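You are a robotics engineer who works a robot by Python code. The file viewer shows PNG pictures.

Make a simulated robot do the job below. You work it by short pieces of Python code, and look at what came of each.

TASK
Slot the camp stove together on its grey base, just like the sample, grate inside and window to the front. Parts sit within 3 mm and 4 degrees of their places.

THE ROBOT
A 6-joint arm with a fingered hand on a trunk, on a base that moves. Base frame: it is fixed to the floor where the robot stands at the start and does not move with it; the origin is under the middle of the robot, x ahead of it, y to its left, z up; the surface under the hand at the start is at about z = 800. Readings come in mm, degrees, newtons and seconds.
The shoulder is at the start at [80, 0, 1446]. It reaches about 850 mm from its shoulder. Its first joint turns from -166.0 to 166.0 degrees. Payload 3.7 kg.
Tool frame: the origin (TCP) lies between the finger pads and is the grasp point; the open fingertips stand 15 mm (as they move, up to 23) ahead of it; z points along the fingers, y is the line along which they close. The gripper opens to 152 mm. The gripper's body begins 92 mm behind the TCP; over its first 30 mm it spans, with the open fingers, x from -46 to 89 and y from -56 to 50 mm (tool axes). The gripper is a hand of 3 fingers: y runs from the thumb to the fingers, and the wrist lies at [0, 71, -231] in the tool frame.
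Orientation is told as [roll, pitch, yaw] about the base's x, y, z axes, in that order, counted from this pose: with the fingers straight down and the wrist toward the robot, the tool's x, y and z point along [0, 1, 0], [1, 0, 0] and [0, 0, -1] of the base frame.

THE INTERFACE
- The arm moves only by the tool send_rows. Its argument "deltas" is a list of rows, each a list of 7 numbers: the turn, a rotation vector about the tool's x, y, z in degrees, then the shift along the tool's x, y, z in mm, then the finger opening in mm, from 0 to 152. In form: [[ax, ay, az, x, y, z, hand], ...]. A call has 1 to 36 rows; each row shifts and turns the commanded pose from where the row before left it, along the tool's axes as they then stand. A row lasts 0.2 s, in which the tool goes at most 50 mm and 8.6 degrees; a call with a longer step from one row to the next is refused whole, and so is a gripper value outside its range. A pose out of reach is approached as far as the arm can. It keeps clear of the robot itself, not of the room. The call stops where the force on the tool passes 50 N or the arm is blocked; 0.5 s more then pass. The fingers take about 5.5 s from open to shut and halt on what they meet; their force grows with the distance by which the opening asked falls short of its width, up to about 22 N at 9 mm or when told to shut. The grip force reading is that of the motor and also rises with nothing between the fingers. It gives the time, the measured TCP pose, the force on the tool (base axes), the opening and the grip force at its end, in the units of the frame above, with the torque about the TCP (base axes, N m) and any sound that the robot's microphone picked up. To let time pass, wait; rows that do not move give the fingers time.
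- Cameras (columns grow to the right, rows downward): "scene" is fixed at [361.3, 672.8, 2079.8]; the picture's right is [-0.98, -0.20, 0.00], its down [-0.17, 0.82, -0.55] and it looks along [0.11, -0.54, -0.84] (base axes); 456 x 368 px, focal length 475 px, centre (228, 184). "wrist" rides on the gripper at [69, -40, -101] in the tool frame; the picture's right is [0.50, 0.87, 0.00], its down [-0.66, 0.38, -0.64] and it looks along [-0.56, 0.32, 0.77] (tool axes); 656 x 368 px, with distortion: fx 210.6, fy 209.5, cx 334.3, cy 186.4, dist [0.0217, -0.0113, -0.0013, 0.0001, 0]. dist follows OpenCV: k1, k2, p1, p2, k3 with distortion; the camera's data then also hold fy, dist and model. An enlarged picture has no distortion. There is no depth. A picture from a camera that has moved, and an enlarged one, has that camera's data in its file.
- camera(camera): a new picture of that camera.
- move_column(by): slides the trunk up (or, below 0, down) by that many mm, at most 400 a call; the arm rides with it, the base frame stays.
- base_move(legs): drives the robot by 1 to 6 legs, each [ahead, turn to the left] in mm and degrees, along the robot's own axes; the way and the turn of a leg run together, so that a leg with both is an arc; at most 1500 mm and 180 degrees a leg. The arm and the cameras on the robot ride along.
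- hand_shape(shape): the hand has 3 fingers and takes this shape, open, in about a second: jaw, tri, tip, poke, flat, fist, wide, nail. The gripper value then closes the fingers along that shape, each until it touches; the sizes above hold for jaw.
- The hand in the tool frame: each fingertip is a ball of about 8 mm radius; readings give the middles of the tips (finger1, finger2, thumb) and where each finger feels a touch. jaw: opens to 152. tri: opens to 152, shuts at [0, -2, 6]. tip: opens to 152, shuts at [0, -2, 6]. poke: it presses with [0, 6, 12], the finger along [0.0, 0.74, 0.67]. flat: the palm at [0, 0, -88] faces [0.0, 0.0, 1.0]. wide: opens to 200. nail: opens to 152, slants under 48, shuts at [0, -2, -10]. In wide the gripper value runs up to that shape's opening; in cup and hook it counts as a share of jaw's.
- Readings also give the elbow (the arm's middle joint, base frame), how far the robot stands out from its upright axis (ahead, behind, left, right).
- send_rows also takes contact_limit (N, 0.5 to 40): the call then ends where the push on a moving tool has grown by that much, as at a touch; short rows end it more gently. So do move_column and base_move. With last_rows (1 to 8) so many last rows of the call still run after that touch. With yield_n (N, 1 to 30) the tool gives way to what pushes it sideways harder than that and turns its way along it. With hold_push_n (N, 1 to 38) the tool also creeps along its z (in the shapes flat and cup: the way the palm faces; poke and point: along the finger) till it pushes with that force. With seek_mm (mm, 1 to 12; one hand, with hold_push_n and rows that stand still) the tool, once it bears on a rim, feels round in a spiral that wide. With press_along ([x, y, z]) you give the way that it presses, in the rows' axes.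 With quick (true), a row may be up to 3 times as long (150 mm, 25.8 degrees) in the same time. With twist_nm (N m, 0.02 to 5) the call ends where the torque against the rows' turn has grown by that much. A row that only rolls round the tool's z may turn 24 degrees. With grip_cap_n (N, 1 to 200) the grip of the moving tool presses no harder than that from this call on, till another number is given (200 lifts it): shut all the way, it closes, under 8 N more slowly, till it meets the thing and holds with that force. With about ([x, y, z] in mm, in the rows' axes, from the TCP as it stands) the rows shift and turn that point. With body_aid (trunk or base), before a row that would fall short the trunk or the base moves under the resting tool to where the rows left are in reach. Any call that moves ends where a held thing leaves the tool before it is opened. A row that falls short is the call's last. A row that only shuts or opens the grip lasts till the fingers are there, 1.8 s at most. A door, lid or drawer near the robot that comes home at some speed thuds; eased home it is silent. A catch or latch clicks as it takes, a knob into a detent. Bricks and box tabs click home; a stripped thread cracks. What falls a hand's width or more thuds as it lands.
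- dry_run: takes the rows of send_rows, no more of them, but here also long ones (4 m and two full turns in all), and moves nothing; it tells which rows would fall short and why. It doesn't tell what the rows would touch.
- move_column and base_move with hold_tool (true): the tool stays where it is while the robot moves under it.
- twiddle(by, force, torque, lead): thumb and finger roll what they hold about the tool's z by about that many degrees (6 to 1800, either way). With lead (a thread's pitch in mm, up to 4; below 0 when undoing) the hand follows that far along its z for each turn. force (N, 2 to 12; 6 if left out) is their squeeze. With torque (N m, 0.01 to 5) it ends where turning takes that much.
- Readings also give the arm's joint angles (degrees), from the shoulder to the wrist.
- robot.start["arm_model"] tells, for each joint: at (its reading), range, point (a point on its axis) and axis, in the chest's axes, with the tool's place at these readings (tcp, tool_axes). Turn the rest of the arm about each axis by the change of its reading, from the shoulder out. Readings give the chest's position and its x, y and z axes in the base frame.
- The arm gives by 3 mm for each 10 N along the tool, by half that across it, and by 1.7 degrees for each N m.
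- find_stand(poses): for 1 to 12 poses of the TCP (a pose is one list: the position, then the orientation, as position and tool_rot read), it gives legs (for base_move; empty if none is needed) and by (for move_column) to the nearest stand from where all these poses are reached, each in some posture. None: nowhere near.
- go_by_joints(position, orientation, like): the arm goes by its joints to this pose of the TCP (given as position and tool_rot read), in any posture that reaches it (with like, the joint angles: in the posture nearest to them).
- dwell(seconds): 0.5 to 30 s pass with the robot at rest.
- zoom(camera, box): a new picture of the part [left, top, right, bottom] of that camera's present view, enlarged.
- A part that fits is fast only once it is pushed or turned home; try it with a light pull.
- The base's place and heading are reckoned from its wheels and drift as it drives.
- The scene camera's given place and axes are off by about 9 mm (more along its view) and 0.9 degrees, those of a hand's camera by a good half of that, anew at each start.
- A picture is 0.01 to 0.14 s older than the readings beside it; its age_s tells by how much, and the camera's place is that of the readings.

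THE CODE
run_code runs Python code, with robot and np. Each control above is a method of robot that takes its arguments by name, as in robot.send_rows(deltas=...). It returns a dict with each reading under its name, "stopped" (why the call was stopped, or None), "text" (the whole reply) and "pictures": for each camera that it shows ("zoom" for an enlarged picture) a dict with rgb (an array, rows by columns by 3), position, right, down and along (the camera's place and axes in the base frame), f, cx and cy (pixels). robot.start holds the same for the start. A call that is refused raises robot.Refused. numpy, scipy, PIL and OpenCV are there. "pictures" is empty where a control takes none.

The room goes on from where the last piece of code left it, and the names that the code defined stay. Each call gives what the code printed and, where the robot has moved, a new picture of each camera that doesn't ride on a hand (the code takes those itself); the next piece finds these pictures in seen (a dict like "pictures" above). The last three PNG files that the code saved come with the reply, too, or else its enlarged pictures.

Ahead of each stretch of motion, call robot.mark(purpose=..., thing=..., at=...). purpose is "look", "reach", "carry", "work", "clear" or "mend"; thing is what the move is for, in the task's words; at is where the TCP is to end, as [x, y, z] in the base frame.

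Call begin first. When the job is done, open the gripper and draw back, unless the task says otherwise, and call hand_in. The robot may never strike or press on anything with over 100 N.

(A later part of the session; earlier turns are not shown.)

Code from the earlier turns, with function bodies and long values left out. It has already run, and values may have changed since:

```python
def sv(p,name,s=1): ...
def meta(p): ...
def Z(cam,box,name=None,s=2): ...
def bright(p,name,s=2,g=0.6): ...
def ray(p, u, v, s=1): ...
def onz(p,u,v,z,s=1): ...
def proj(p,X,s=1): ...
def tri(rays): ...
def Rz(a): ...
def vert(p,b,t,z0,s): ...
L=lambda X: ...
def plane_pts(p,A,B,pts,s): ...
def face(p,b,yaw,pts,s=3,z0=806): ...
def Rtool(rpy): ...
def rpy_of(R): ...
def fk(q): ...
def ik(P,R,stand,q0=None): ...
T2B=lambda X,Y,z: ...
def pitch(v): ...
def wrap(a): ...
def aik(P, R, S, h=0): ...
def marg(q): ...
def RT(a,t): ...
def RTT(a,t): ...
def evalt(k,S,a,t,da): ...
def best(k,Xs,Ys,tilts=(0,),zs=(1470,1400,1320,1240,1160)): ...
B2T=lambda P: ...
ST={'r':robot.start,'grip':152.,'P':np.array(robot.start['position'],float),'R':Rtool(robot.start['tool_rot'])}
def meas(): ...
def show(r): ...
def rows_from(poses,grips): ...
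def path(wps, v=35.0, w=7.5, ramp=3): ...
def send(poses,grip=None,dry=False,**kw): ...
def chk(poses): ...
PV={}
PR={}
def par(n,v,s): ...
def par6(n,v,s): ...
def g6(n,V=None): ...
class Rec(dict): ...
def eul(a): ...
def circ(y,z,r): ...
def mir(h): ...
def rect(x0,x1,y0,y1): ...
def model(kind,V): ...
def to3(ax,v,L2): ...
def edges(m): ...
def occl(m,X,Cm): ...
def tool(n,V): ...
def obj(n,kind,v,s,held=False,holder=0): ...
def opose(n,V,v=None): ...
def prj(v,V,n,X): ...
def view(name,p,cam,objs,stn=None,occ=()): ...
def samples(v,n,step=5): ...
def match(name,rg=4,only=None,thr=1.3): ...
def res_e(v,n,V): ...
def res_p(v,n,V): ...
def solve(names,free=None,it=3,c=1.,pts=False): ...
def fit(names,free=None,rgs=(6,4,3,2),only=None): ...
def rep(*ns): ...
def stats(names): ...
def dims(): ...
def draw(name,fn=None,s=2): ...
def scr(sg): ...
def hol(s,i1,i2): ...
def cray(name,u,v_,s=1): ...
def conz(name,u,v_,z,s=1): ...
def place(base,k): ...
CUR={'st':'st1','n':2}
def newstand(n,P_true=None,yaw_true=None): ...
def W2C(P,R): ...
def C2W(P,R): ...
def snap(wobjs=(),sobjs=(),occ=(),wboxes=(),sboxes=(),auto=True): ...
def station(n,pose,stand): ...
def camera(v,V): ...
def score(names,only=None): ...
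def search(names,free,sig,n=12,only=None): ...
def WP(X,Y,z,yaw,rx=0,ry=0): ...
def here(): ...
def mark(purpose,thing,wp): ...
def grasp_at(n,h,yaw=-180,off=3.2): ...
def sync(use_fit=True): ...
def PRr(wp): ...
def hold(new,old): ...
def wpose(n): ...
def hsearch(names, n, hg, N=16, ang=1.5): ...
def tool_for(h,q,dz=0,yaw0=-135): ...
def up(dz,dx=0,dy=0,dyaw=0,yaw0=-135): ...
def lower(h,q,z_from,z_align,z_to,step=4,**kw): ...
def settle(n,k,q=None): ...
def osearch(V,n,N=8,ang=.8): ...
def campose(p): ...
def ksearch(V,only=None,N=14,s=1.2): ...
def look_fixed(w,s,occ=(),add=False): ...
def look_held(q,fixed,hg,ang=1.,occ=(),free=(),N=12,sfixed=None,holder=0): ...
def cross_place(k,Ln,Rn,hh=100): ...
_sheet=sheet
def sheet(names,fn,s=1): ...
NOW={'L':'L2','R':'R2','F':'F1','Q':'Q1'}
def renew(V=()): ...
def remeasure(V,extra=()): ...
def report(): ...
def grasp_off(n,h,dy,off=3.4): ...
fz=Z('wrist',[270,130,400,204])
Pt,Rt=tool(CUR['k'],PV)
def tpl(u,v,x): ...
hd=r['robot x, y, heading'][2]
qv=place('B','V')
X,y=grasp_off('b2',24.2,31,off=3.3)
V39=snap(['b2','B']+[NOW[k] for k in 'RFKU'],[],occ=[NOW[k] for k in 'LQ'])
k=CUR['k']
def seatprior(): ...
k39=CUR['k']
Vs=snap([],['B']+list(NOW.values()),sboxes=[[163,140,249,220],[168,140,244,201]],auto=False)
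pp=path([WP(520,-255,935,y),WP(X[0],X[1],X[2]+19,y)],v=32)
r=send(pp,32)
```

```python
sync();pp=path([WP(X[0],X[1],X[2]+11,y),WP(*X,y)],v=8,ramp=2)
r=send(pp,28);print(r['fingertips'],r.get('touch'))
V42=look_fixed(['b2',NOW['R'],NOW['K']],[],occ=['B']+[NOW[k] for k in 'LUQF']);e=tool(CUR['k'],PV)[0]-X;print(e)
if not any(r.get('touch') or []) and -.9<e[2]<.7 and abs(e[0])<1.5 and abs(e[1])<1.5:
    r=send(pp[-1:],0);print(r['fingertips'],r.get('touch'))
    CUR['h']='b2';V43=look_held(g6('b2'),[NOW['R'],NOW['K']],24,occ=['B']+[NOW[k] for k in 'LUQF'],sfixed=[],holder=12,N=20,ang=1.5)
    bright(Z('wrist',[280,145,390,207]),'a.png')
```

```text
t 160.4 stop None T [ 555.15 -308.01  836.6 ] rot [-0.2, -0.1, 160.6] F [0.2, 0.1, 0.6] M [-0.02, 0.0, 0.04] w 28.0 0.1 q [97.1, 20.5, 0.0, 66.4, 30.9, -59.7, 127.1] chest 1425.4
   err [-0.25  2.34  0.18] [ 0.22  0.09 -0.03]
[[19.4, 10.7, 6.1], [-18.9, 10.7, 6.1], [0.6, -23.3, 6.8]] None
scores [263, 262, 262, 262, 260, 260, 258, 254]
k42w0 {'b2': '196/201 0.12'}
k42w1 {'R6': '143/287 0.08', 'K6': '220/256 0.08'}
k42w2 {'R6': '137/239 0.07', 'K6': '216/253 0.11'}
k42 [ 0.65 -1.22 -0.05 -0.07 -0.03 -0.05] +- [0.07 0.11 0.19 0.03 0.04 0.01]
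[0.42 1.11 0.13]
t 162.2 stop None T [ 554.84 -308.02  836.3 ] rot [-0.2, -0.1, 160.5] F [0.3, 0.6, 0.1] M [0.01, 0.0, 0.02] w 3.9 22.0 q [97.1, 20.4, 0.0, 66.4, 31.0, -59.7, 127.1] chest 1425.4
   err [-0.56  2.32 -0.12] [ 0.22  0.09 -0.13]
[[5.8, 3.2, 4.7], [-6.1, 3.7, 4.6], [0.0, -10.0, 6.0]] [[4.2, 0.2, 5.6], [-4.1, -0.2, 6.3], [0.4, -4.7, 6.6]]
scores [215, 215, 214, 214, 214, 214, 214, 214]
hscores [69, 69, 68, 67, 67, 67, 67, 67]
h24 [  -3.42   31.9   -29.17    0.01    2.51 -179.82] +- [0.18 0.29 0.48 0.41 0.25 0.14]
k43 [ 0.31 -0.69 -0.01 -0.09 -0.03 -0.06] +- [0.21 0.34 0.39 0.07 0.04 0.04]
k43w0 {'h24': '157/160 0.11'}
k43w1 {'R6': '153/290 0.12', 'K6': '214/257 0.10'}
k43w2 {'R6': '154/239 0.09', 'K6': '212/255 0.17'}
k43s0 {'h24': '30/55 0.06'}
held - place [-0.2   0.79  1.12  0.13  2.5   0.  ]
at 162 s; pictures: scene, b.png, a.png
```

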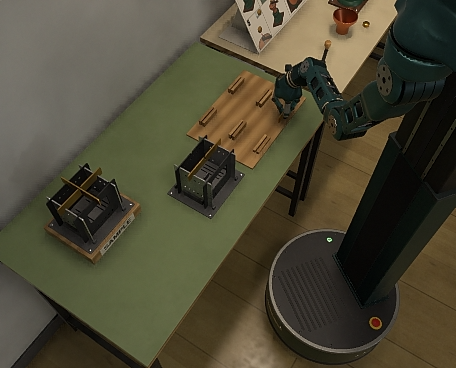

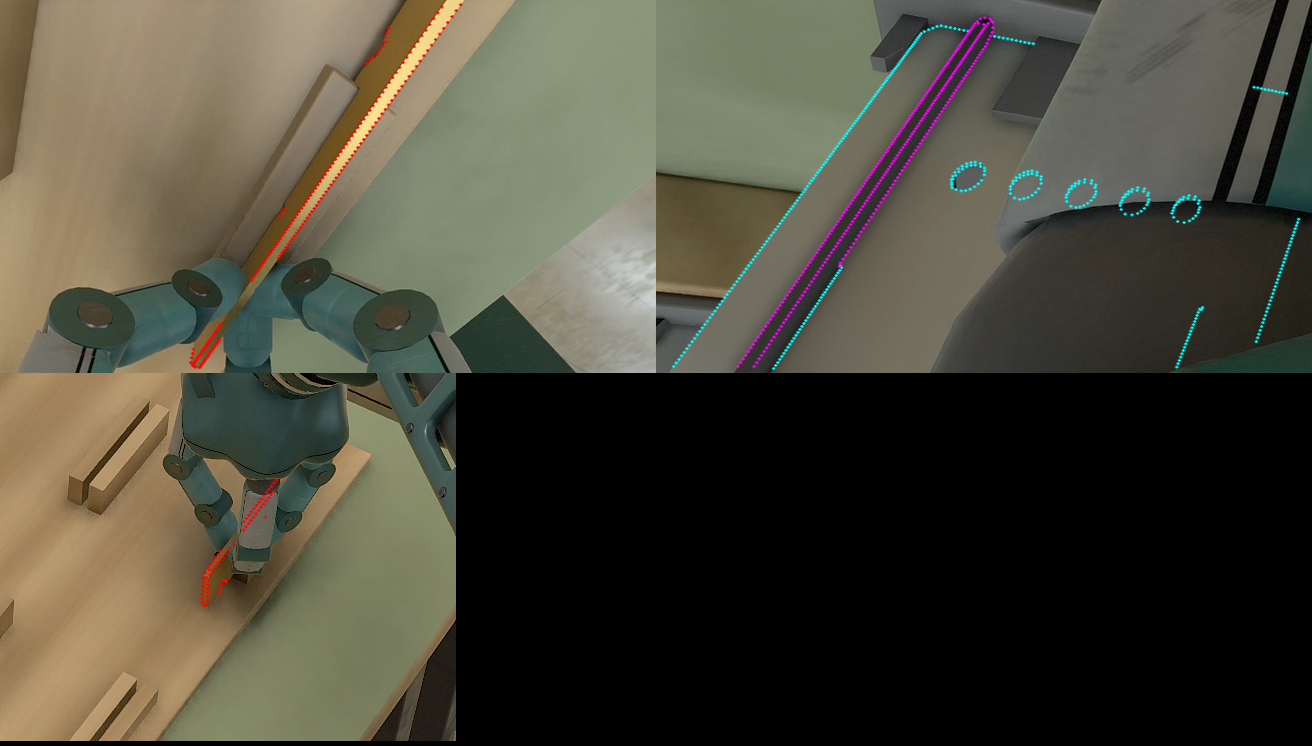

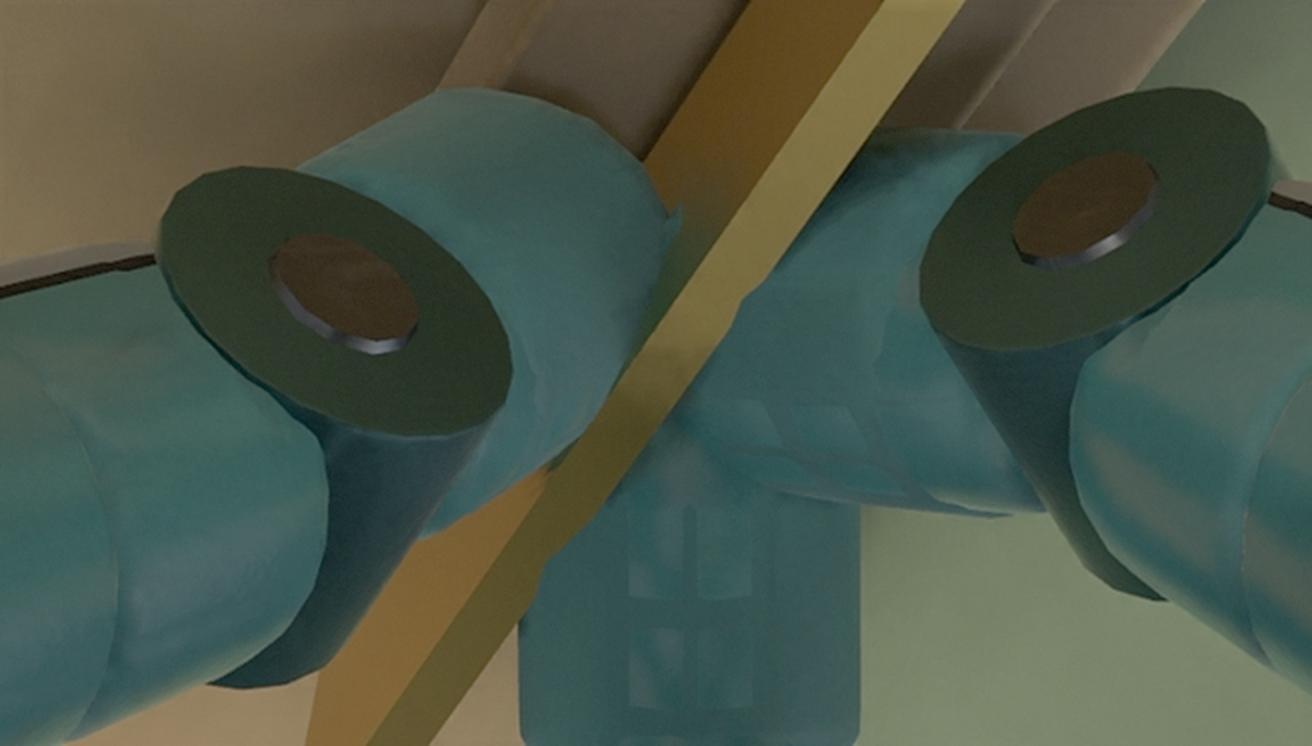

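```python
sync();h=CUR['h'];q=place('B','V')
def topn(n,hh): P,R=opose(n,PV);return P+R@[0,0,hh]
a,b,c=topn(NOW['F'],125),topn(NOW['K'],125),topn(NOW['U'],20);q[:2]=((a+b+c)/3)[:2];q[5]=np.degrees(np.arctan2(*(b-a)[[1,0]]))+90;print(q-place('B','V'))
yv=q[5]-180
pp=path([up(24),WP(566,-215,945,-158),WP(582,-70,1003,-108),WP(q[0]-32,q[1]-3.6,992,yv)],v=28,w=6,ramp=4);chk(pp)
d=robot.dry_run(deltas=rows_from(pp,[0]*len(pp)))['text'];print(d)
if 'every row is in reach' in d:
    mark('carry','short brass bar',tool_for(h,q));r=send(pp,0);print(r['fingertips'],r.get('touch'))
    V44=look_held(q,['B']+[NOW[k] for k in 'RLFKU'],24,ang=2.5,occ=[NOW['Q']],N=24)
```

```text
[ 0.58 -0.53  0.    0.    0.   -0.23]
[ 555.15 -308.72  842.95] [ 97.22  20.44   0.    67.57  30.53 -60.59 127.88 542.01]
[ 557.42 -289.16  896.81] [ 95.47  18.44   0.    82.41  28.96 -73.   132.33 502.65]
[ 564.72 -224.38  941.79] [ 89.06  16.39   0.    95.41  31.88 -86.77 130.25 461.49]
[ 569.94 -174.    971.56] [ 83.75  17.36   0.   100.71  36.65 -97.97 124.92 443.05]
[ 574.03 -132.09  992.58] [  78.8    19.52    0.    102.22   41.41 -107.47  118.9   437.61]
[ 578.8   -74.61 1003.22] [  70.97   21.18    0.    102.05   44.63 -113.9   113.89  438.24]
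[ 583.48    5.07 1000.44] [  59.55   21.86    0.    100.26   44.51 -113.58  112.52  444.63]
[586.19  64.47 993.3 ] [  51.18   22.92    0.     96.8    43.21 -110.44  112.31  456.72]
[586.47  71.03 992.18] [  50.27   23.08    0.     96.27   43.03 -109.96  112.28  458.54]
every row is in reach
fingertips at the last pose, as now bent (base frame): [[574.0, -147.0, 988.0], [563.0, -143.0, 989.0], [573.0, -133.0, 987.0]]
t 167.4 stop None T [582.79  72.89 994.8 ] rot [0.3, 0.0, -109.1] F [-0.3, -0.1, -0.3] M [0.02, 0.04, -0.03] w 3.8 22.5 q [50.0, 22.5, 0.0, 97.8, 43.4, -110.5, 112.5] chest 1425.4
   err [-3.69  1.87  2.62] [ 0.03 -0.32  0.51]
[[5.8, 3.2, 4.7], [-6.1, 3.7, 4.6], [0.0, -10.0, 6.0]] [[2.6, 0.0, 4.6], None, [-0.1, -4.6, 6.1]]
scores [2373, 2172, 2144, 1967, 1905, 1092, 1053, 770]
hscores [655, 655, 655, 655, 655, 655, 655, 655]
h25 [  -3.38   31.33  -30.1     0.61    2.   -179.96] +- [0.02 0.02 0.07 0.07 0.03 0.03]
k44 [ 0.72 -1.79 -1.76  0.08  0.01 -0.03] +- [0.01 0.02 0.02 0.01 0.01 0.  ]
k44w0 {'h25': '188/199 0.20', 'B': '18/23 0.54', 'R6': '155/195 0.15', 'L6': '116/142 0.29', 'F6': '174/190 0.17', 'K6': '154/177 0.15', 'U6': '215/232 0.21'}
k44w1 {'h25': '170/174 0.19', 'B': '48/62 1.74', 'R6': '29/36 0.11', 'L6': '98/109 0.30', 'K6': '300/352 0.11', 'U6': '131/136 0.30'}
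k44w2 {'h25': '234/242 0.23', 'R6': '289/320 0.14', 'F6': '77/84 0.07', 'K6': '123/135 0.14', 'U6': '222/238 0.16'}
k44w3 {'h25': '107/112 0.20', 'B': '31/32 1.12', 'R6': '9/11 0.15', 'L6': '210/233 0.20', 'F6': '227/238 0.18', 'K6': '78/89 0.22', 'U6': '266/281 0.22'}
k44w4 {'h25': '176/184 0.11', 'B': '4/4 1.22', 'R6': '12/15 0.19', 'L6': '173/178 0.27', 'F6': '457/483 0.14', 'U6': '191/201 0.26'}
k44w5 {'h25': '205/211 0.22', 'B': '3/8 0.30', 'R6': '189/199 0.13', 'K6': '334/381 0.11', 'U6': '75/80 0.23'}
k44w6 {'h25': '224/239 0.22', 'B': '21/25 0.97', 'R6': '204/224 0.12', 'L6': '164/185 0.25', 'F6': '279/291 0.13', 'K6': '126/152 0.10', 'U6': '345/368 0.20'}
k44s0 {'h25': '114/141 0.07', 'B': '18/23 0.16', 'R6': '117/155 0.11', 'L6': '118/122 0.07', 'F6': '157/198 0.09', 'K6': '141/163 0.07', 'U6': '111/117 0.09'}
k44s1 {'h25': '32/34 0.12', 'B': '138/151 0.23', 'R6': '67/93 0.13', 'L6': '263/287 0.10', 'F6': '304/361 0.07', 'K6': '127/147 0.08', 'U6': '108/113 0.09'}
k44s2 {'h25': '70/93 0.10', 'B': '19/23 0.14', 'R6': '113/154 0.10', 'L6': '93/97 0.07', 'F6': '284/333 0.08', 'K6': '19/25 0.11', 'U6': '66/69 0.10'}
k44s3 {'h25': '37/38 0.10', 'B': '122/133 0.24', 'R6': '25/29 0.12', 'L6': '260/287 0.09', 'F6': '299/356 0.08', 'K6': '133/152 0.06', 'U6': '107/112 0.09'}
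k44s4 {'h25': '56/81 0.09', 'B': '111/121 0.27', 'R6': '95/127 0.11', 'L6': '207/233 0.09', 'F6': '305/361 0.07', 'K6': '126/148 0.08', 'U6': '101/105 0.09'}
k44s5 {'h25': '91/118 0.10', 'B': '99/106 0.26', 'R6': '37/55 0.07', 'L6': '245/266 0.09', 'F6': '261/311 0.06', 'K6': '171/208 0.07', 'U6': '114/119 0.08'}
held - place [-3.53  0.46 45.42  0.3   1.89  0.51]
at 167 s; pictures: scene, b.png
```

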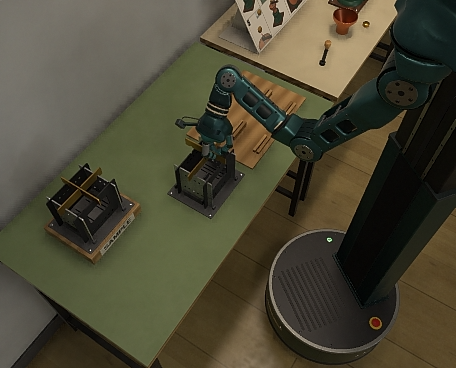

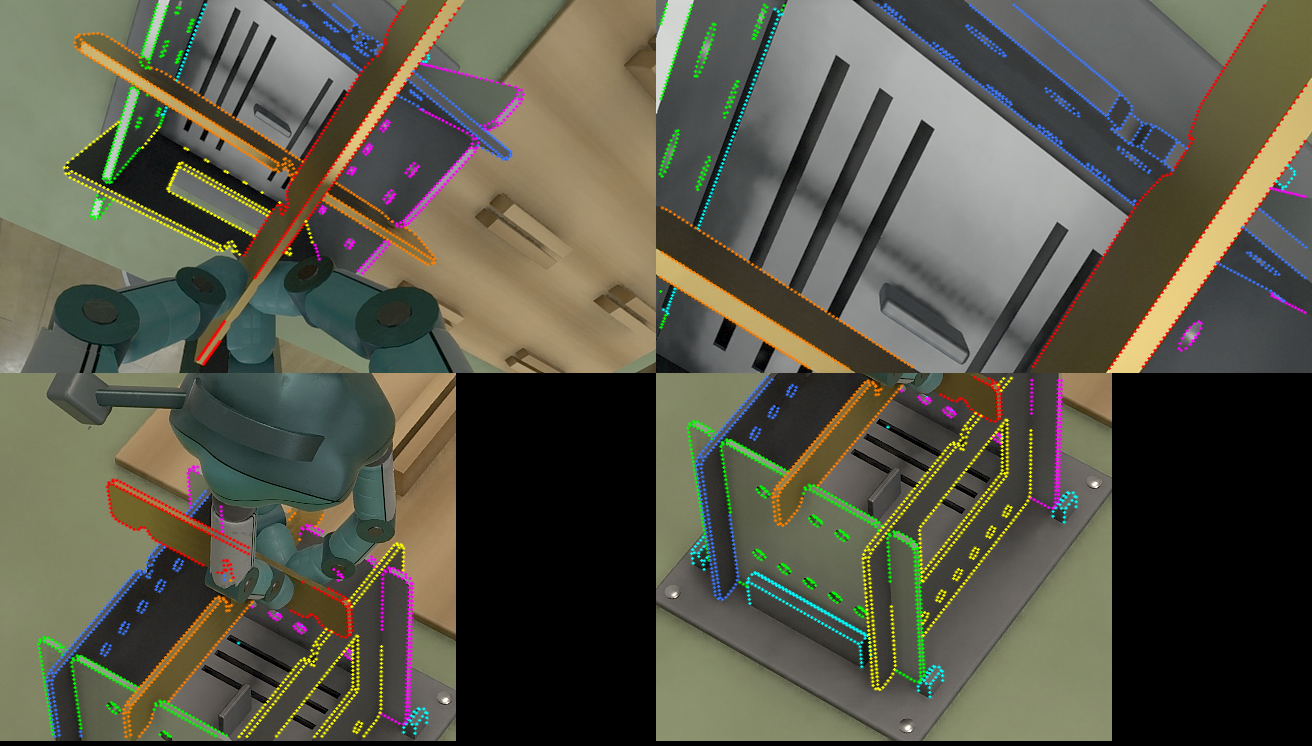

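```python
r=lower(CUR['h'],q,45.4,33,19,step=3.2,contact_limit=4)
V45=look_held(q,['B']+[NOW[k] for k in 'RLFKU'],24,ang=1,occ=[NOW['Q']],N=10)
```

```text
t 169.6 stop None T [584.75  70.01 964.8 ] rot [0.5, 1.5, -109.7] F [-0.4, -0.2, -0.6] M [0.02, 0.0, 0.02] w 3.8 21.7 q [51.1, 20.9, 0.0, 93.5, 43.5, -106.0, 108.2] chest 1425.4
   err [-2.12  0.02 -1.52] [-0.48  0.08 -0.07]
scores [1878, 1684, 1631, 1198, 863, 761, 752, 704]
hscores [617, 615, 615, 615, 615, 615, 615, 615]
h26 [  -3.4    31.33  -30.04    0.58    2.   -179.97] +- [0.03 0.03 0.08 0.08 0.04 0.03]
k45 [ 1.44 -1.1   0.26 -0.04  0.04 -0.01] +- [0.01 0.01 0.02 0.01 0.01 0.01]
k45w0 {'h26': '186/199 0.18', 'B': '28/32 0.43', 'R6': '188/224 0.11', 'L6': '143/159 0.16', 'F6': '150/160 0.21', 'K6': '190/211 0.12', 'U6': '192/271 1.89'}
k45w1 {'h26': '178/182 0.14', 'B': '75/86 1.15', 'R6': '38/43 0.15', 'L6': '44/49 0.34', 'K6': '356/417 0.11', 'U6': '22/35 0.87'}
k45w2 {'h26': '201/210 0.21', 'B': '6/11 0.42', 'R6': '229/261 0.15', 'F6': '74/76 0.13', 'K6': '112/129 0.11', 'U6': '96/225 0.39'}
k45w3 {'h26': '134/144 0.16', 'B': '29/29 0.84', 'R6': '4/10 0.08', 'L6': '209/229 0.18', 'F6': '200/212 0.18', 'K6': '86/103 0.16', 'U6': '92/296 0.36'}
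k45w4 {'h26': '169/182 0.09', 'L6': '164/174 0.23', 'F6': '347/369 0.17', 'U6': '57/227 0.77'}
k45w5 {'h26': '214/216 0.18', 'B': '21/30 0.28', 'R6': '211/223 0.12', 'K6': '345/394 0.09', 'U6': '25/45 0.55'}
k45w6 {'h26': '201/214 0.19', 'B': '35/40 0.56', 'R6': '165/194 0.14', 'L6': '159/175 0.19', 'F6': '200/215 0.18', 'K6': '119/138 0.14', 'U6': '129/375 0.38'}
k45s0 {'h26': '112/137 0.10', 'B': '25/29 0.14', 'R6': '85/110 0.11', 'L6': '159/173 0.09', 'F6': '190/229 0.07', 'K6': '157/177 0.08', 'U6': '85/106 1.23'}
k45s1 {'h26': '41/45 0.14', 'B': '135/149 0.22', 'R6': '46/69 0.18', 'L6': '260/287 0.10', 'F6': '298/351 0.07', 'K6': '126/147 0.07', 'U6': '83/98 1.20'}
k45s2 {'h26': '63/86 0.14', 'B': '22/26 0.31', 'R6': '85/110 0.11', 'L6': '103/107 0.09', 'F6': '268/314 0.07', 'K6': '19/25 0.07', 'U6': '37/54 1.16'}
k45s3 {'h26': '40/48 0.11', 'B': '117/131 0.24', 'R6': '4/5 0.24', 'L6': '262/287 0.08', 'F6': '297/345 0.08', 'K6': '131/152 0.06', 'U6': '85/98 1.22'}
k45s4 {'h26': '93/116 0.11', 'B': '82/93 0.22', 'R6': '15/23 0.18', 'L6': '234/262 0.09', 'F6': '197/226 0.07', 'K6': '180/207 0.08', 'U6': '84/106 1.21'}
held - place [-0.76 -1.36 17.7   0.1   0.52 -0.09]
at 170 s; pictures: scene, b.png
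```

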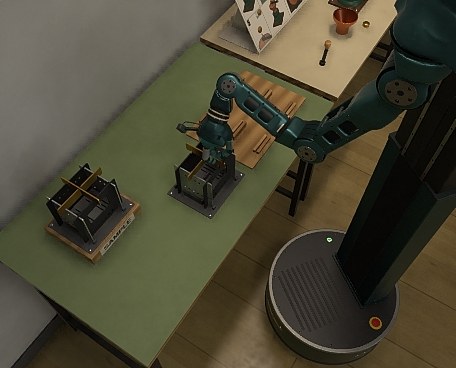

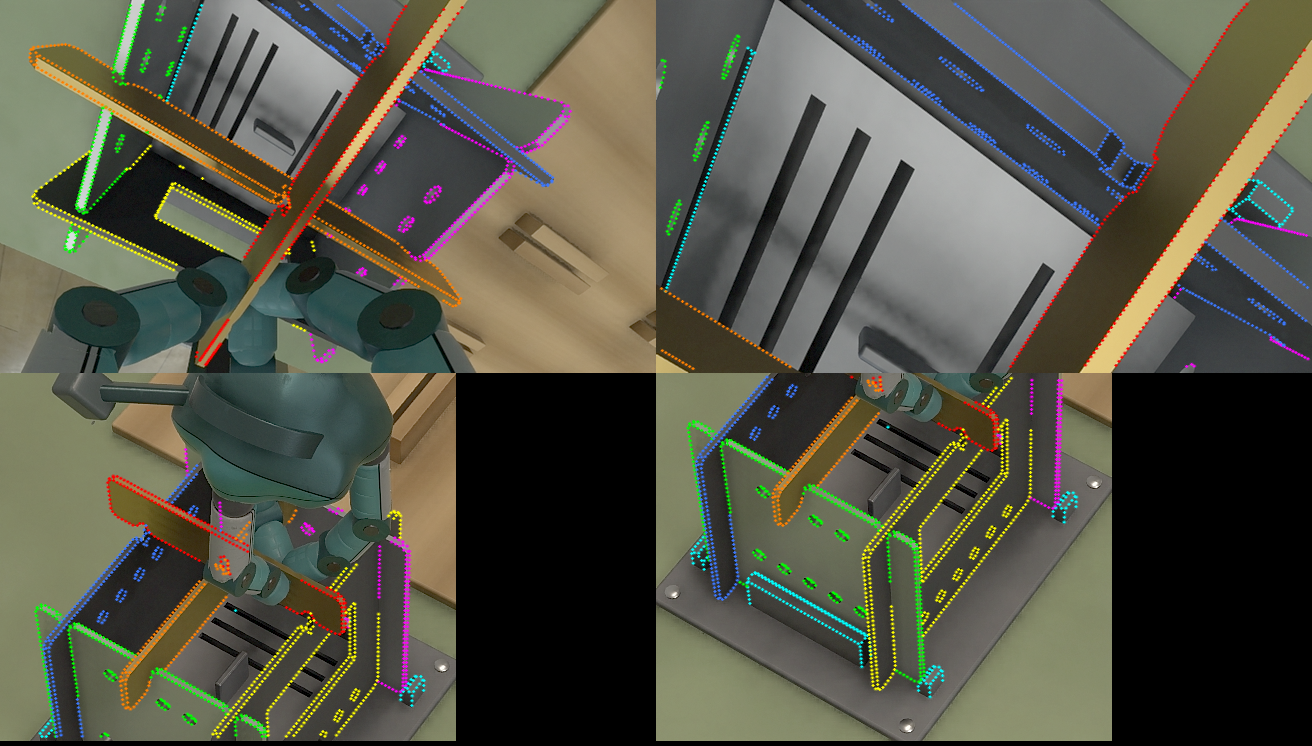

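```python
r=lower(CUR['h'],q+[-.1,.1,0,0,0,0],17.7,13,-1.5,step=2.6,contact_limit=5);print(r['fingertips'],r.get('touch'))
V46=look_held(place('B','V'),['B']+[NOW[k] for k in 'RLFKU'],24,ang=1,occ=[NOW['Q']],N=10)
```

```text
t 171.5 stop None T [587.23  70.53 948.6 ] rot [0.6, 2.2, -109.6] F [-0.1, -0.3, 0.1] M [0.01, 0.01, 0.01] w 3.8 21.8 q [51.4, 20.3, 0.0, 90.2, 43.5, -103.1, 105.4] chest 1425.4
   err [0.45 0.48 2.83] [ 0.22 -0.04  0.01]
[[5.8, 3.2, 4.7], [-6.1, 3.7, 4.6], [0.0, -10.0, 6.0]] [[3.6, 0.3, 6.1], None, [0.8, -5.2, 6.1]]
scores [1588, 1564, 1506, 1441, 1416, 1405, 1119, 748]
hscores [493, 493, 493, 493, 492, 488, 472, 464]
h27 [  -3.46   31.36  -29.91    0.72    2.   -180.01] +- [0.04 0.04 0.11 0.09 0.05 0.03]
k46 [ 0.36 -1.06 -1.4  -0.09 -0.06 -0.07] +- [0.01 0.01 0.02 0.01 0.01 0.01]
k46w0 {'h27': '191/195 0.24', 'B': '35/40 0.64', 'R6': '198/234 0.30', 'L6': '159/176 0.20', 'F6': '154/165 1.00', 'K6': '193/229 0.66', 'U6': '258/274 0.30'}
k46w1 {'h27': '162/189 0.18', 'B': '78/91 1.24', 'R6': '35/40 0.14', 'L6': '39/42 0.08', 'K6': '327/405 1.15', 'U6': '19/23 0.46'}
k46w2 {'h27': '183/185 0.24', 'B': '3/7 0.04', 'R6': '243/275 0.24', 'F6': '88/91 0.69', 'K6': '121/139 0.94', 'U6': '185/204 0.20'}
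k46w3 {'h27': '147/152 0.27', 'B': '31/31 1.03', 'R6': '16/21 0.07', 'L6': '218/232 0.18', 'F6': '174/189 0.60', 'K6': '91/115 0.80', 'U6': '297/316 0.40'}
k46w4 {'h27': '176/182 0.12', 'R6': '57/72 0.21', 'L6': '117/121 0.16', 'F6': '273/291 1.50', 'U6': '215/234 0.40'}
k46w5 {'h27': '203/213 0.25', 'B': '26/31 0.30', 'R6': '208/237 0.36', 'K6': '325/391 1.24', 'U6': '51/54 0.44'}
k46w6 {'h27': '185/191 0.28', 'B': '34/40 0.62', 'R6': '154/178 0.20', 'L6': '156/169 0.17', 'F6': '169/181 0.65', 'K6': '95/117 1.05', 'U6': '339/360 0.26'}
k46s0 {'h27': '104/124 0.13', 'B': '27/33 0.17', 'R6': '64/94 0.17', 'L6': '181/200 0.24', 'F6': '198/244 0.47', 'K6': '161/183 0.51', 'U6': '89/112 0.16'}
k46s1 {'h27': '33/36 0.12', 'B': '137/147 0.24', 'R6': '32/55 0.14', 'L6': '257/287 0.22', 'F6': '281/332 0.45', 'K6': '105/120 0.44', 'U6': '75/81 0.14'}
k46s2 {'h27': '58/76 0.13', 'B': '22/24 0.26', 'R6': '66/94 0.13', 'L6': '101/107 0.19', 'F6': '251/301 0.49', 'K6': '22/30 0.55', 'U6': '39/58 0.23'}
k46s3 {'h27': '46/62 0.10', 'B': '118/129 0.25', 'R6': '4/9 0.13', 'L6': '259/287 0.23', 'F6': '278/327 0.50', 'K6': '135/149 0.47', 'U6': '85/99 0.16'}
k46s4 {'h27': '84/105 0.13', 'B': '87/91 0.25', 'R6': '3/5 0.32', 'L6': '238/262 0.20', 'F6': '186/214 0.53', 'K6': '175/202 0.48', 'U6': '88/110 0.15'}
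held - place [ 1.35 -0.93  0.12  0.05 -0.13 -0.32]
at 172 s; pictures: scene, b.png
```

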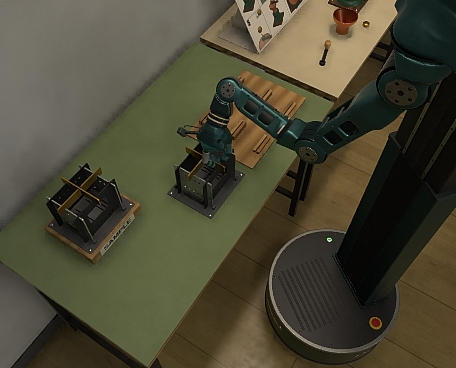

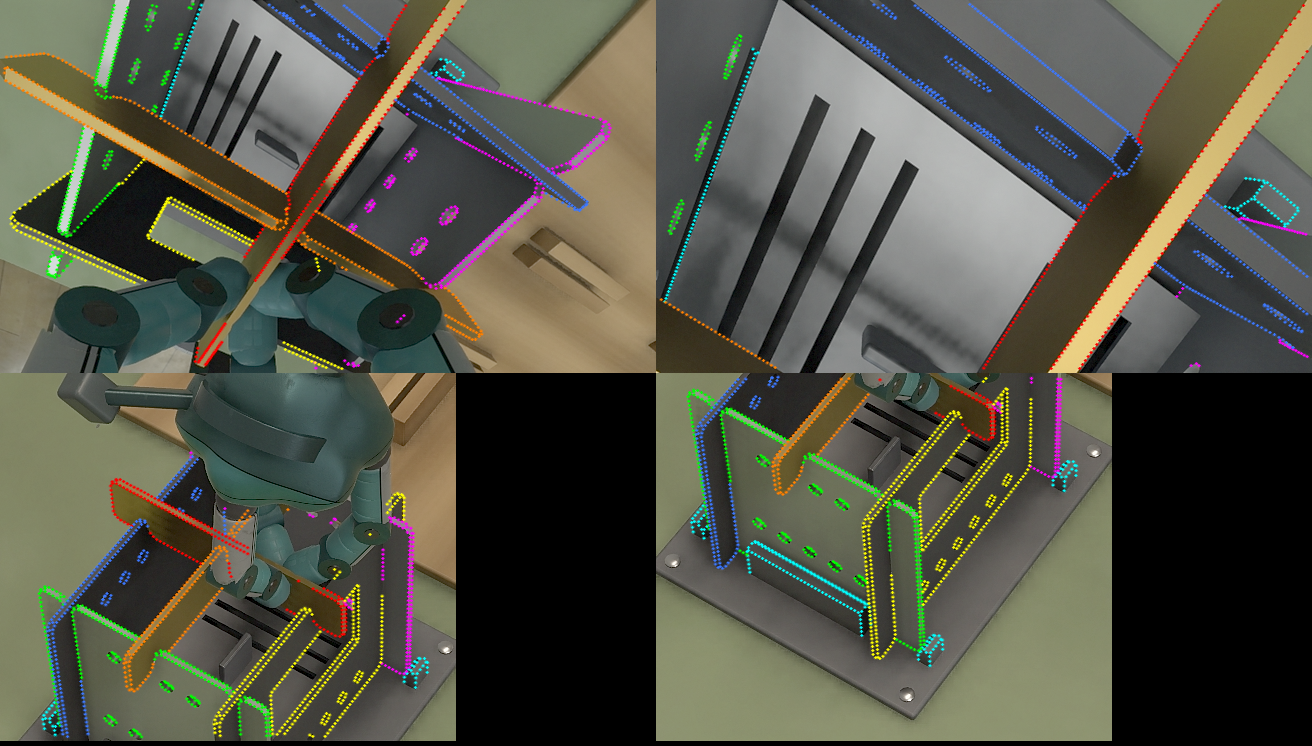

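```python
qv=wpose(CUR['h']);sync();end=WP(560,-20,1040,-125);mark('clear','camp stove',end)
g=PRr(up(.3,-.9,.5));r=send([g,g,g],[0,0,14]);print(r['fingertips'],r.get('touch'))
if r['finger_force']<2:
    pp=path([up(30),up(55,-3,-8,-3),end],v=18,w=5,ramp=4);d=robot.dry_run(deltas=rows_from(pp,[14]*len(pp)))['text'];print(d)
    if 'every row is in reach' in d:
        r=send(pp,[14 if p[2]<978 else 50 for p,_ in pp])
        settle('V1','V',qv);NOW['V']='V1';renew()
        for n in NOW.values(): PR[n+'.2']=(PV[n+'.2'],2)
        V47=snap(['B']+list(NOW.values()),['B']+list(NOW.values()),sboxes=[[163,136,249,220],[168,138,244,199]],auto=True)
        remeasure(V47)
        bright(Z('scene',[158,132,258,222]),'a.png',2);bright(Z('scene',[38,155,150,268]),'b.png',2);sv(CUR['wrist'],'c.png',2)
```

```text
t 173.2 stop None T [584.61  71.77 947.8 ] rot [0.6, 2.2, -109.6] F [-0.3, -0.3, -1.0] M [0.02, -0.02, 0.0] w 14.2 0.0 q [51.2, 19.9, 0.0, 90.8, 43.5, -103.1, 105.6] chest 1425.4
   err [-2.08  1.8   0.3 ] [0.09 0.06 0.07]
[[10.5, 5.3, 4.5], [-9.8, 5.9, 4.9], [0.4, -16.9, 6.4]] None
every row is in reach
fingertips at the last pose, as now bent (base frame): [[511.0, -231.0, 1034.0], [501.0, -215.0, 1036.0], [523.0, -211.0, 1034.0]]
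t 176.2 stop None T [ 555.04  -21.41 1039.3 ] rot [0.1, 0.4, -145.1] F [0.8, 0.4, 0.4] M [-0.03, 0.0, -0.02] w 50.2 0.0 q [62.9, 16.5, 0.0, 119.1, 38.2, -110.2, 138.1] chest 1425.4
   err [-1.06  1.88 -0.92] [ 0.29 -0.32 -0.07]
scores [727, 726, 726, 726, 726, 722]
scores [370, 370, 370, 367, 345, 328]
scores [943, 942, 942, 941, 941, 926]
scores [395, 394, 394, 394, 393, 393]
scores [448, 447, 447, 447, 447, 446]
scores [409, 408, 408, 408, 408, 408]
scores [376, 376, 376, 376, 375, 375]
scores [2937, 2923, 2923, 2427, 2175, 2167, 1574, 1484]
k47w0 {'B': '172/179 0.24', 'L7': '69/87 0.06', 'R7': '246/271 0.09', 'F7': '11/11 0.28', 'Q7': '780/901 0.36', 'U7': '348/362 0.13', 'V7': '230/231 0.16'}
k47w1 {'L7': '293/328 0.11', 'R7': '34/34 0.08', 'F7': '240/254 0.08', 'Q7': '508/516 0.37', 'U7': '271/284 0.14', 'V7': '253/258 0.17'}
k47w2 {'B': '101/108 0.22', 'L7': '50/66 0.09', 'R7': '203/232 0.14', 'F7': '311/336 0.09', 'Q7': '586/608 0.42', 'U7': '201/213 0.16', 'V7': '229/234 0.15'}
k47w3 {'B': '48/52 0.22', 'L7': '169/190 0.09', 'R7': '162/175 0.13', 'F7': '462/481 0.06', 'Q7': '325/333 0.49', 'U7': '166/171 0.12', 'V7': '253/255 0.15'}
k47w4 {'B': '148/157 0.26', 'L7': '72/90 0.06', 'R7': '232/256 0.11', 'F7': '119/129 0.04', 'Q7': '777/860 0.37', 'U7': '328/344 0.11', 'V7': '237/239 0.17'}
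k47w5 {'B': '123/131 0.22', 'L7': '285/314 0.09', 'R7': '220/245 0.10', 'F7': '246/264 0.05', 'Q7': '624/646 0.37', 'K7': '10/11 0.07', 'U7': '356/371 0.14', 'V7': '237/242 0.19'}
k47w6 {'B': '89/99 0.23', 'L7': '295/326 0.10', 'R7': '182/211 0.15', 'F7': '315/337 0.11', 'Q7': '533/541 0.41', 'U7': '317/332 0.14', 'V7': '254/256 0.14'}
k47s0 {'B': '102/111 0.28', 'L7': '170/214 0.11', 'R7': '142/171 0.13', 'F7': '243/275 0.07', 'Q7': '152/158 0.26', 'K7': '119/160 0.06', 'U7': '129/138 0.12', 'V7': '116/120 0.14'}
k47s1 {'B': '98/106 0.24', 'L7': '225/263 0.11', 'R7': '192/231 0.10', 'F7': '320/348 0.06', 'Q7': '206/212 0.23', 'K7': '191/220 0.07', 'U7': '173/182 0.11', 'V7': '163/163 0.12'}
k47s2 {'B': '138/148 0.26', 'L7': '244/291 0.09', 'R7': '86/115 0.16', 'F7': '338/366 0.06', 'Q7': '206/212 0.24', 'K7': '145/163 0.06', 'U7': '111/118 0.10', 'V7': '116/118 0.12'}
k47s3 {'B': '118/130 0.25', 'L7': '254/291 0.11', 'R7': '16/26 0.48', 'F7': '321/352 0.06', 'Q7': '208/212 0.21', 'K7': '132/150 0.05', 'U7': '100/106 0.10', 'V7': '99/101 0.11'}
k47s4 {'B': '111/119 0.26', 'L7': '191/238 0.12', 'R7': '142/175 0.13', 'F7': '320/353 0.06', 'Q7': '188/190 0.25', 'K7': '120/149 0.07', 'U7': '133/140 0.12', 'V7': '147/149 0.12'}
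k47s5 {'B': '60/68 0.27', 'L7': '208/246 0.10', 'R7': '148/169 0.12', 'F7': '275/300 0.07', 'Q7': '186/190 0.20', 'K7': '187/220 0.08', 'U7': '161/168 0.11', 'V7': '148/149 0.13'}
L7 [ 0.77 -0.23  0.18  0.01  0.1  -0.1 ] centre off [ 0.78 -0.12  0.18]
R7 [ 0.77 -0.23  0.25 -0.01  0.1  -0.04] centre off [ 0.76 -0.11  0.25]
F7 [-0.09 -0.3   0.18 -0.04  0.34 -0.02] centre off [ 0.29 -0.25  0.18]
Q7 [-0.24 -0.46  1.29  0.13 -0.07 -0.3 ] centre off [-0.24 -0.46  1.29]
K7 [ 1.24 -0.68  0.22 -0.03 -0.3   0.04] centre off [ 0.9  -0.65  0.21]
U7 [ 0.63  0.4   0.23 -0.03  0.08 -0.27] centre off [0.65 0.41 0.23]
V7 [ 0.15 -0.24  0.23  0.01  0.25 -0.43] centre off [ 0.15 -0.17  0.23]
at 176 s; pictures: scene, a.png, b.png, c.png
```

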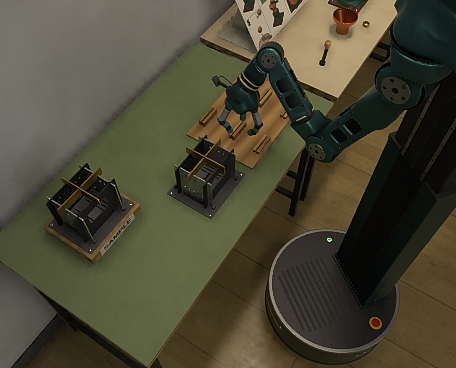

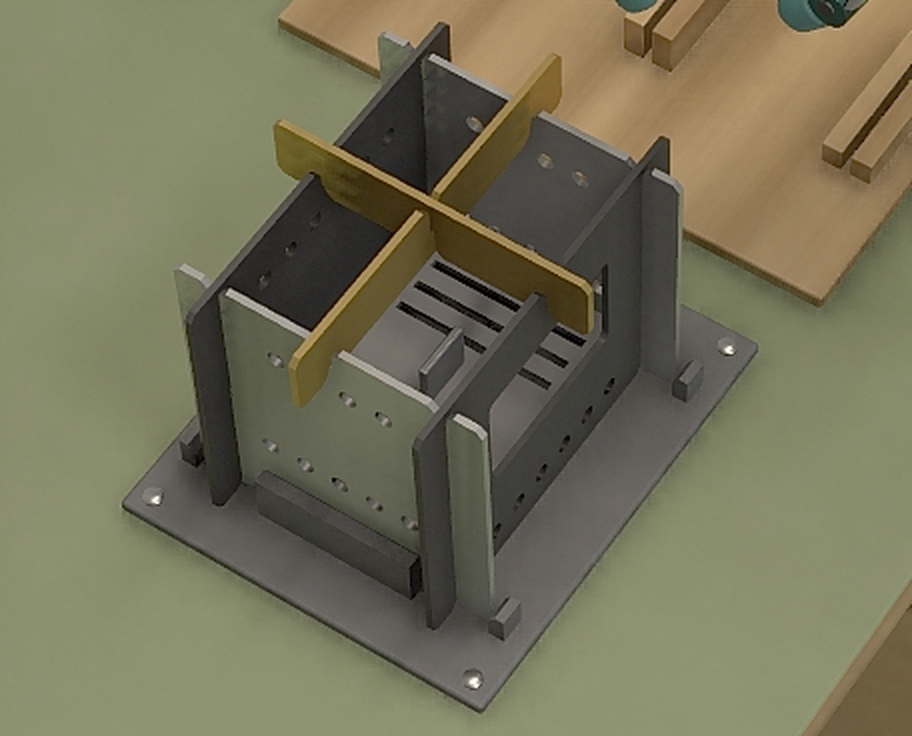

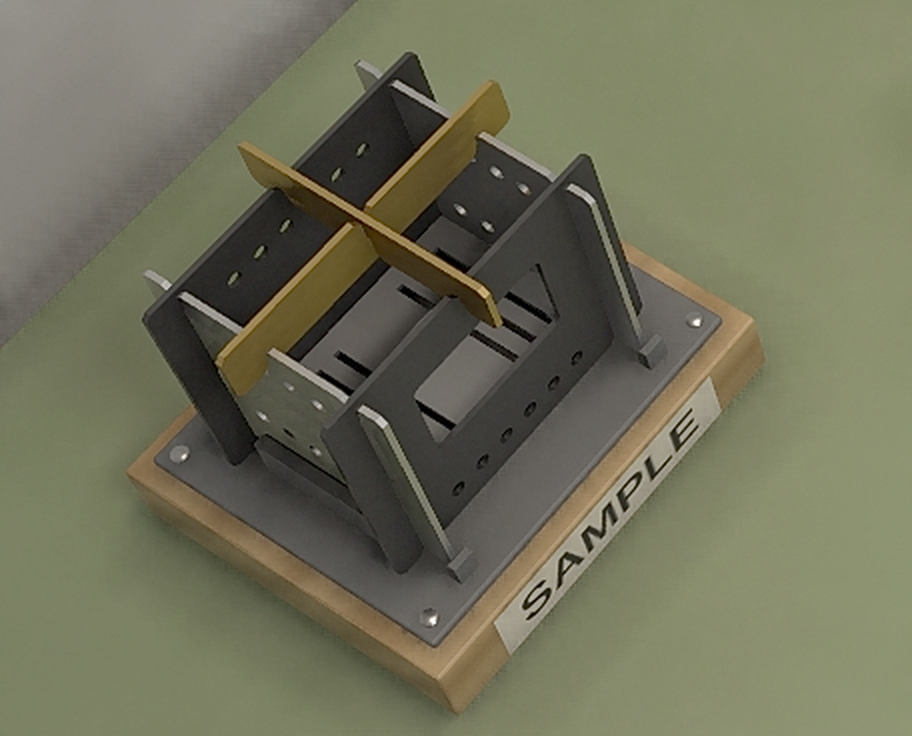

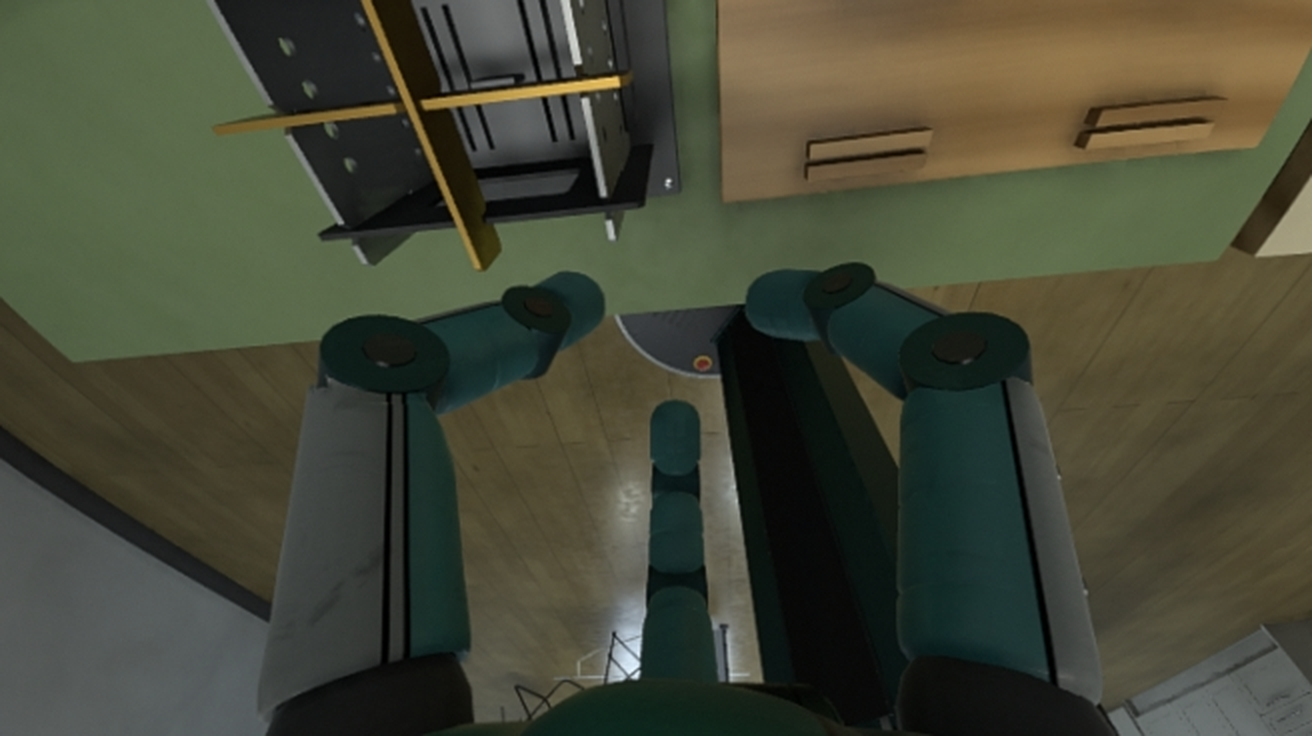

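Request:
hand_in()

```text
Handed in.
```

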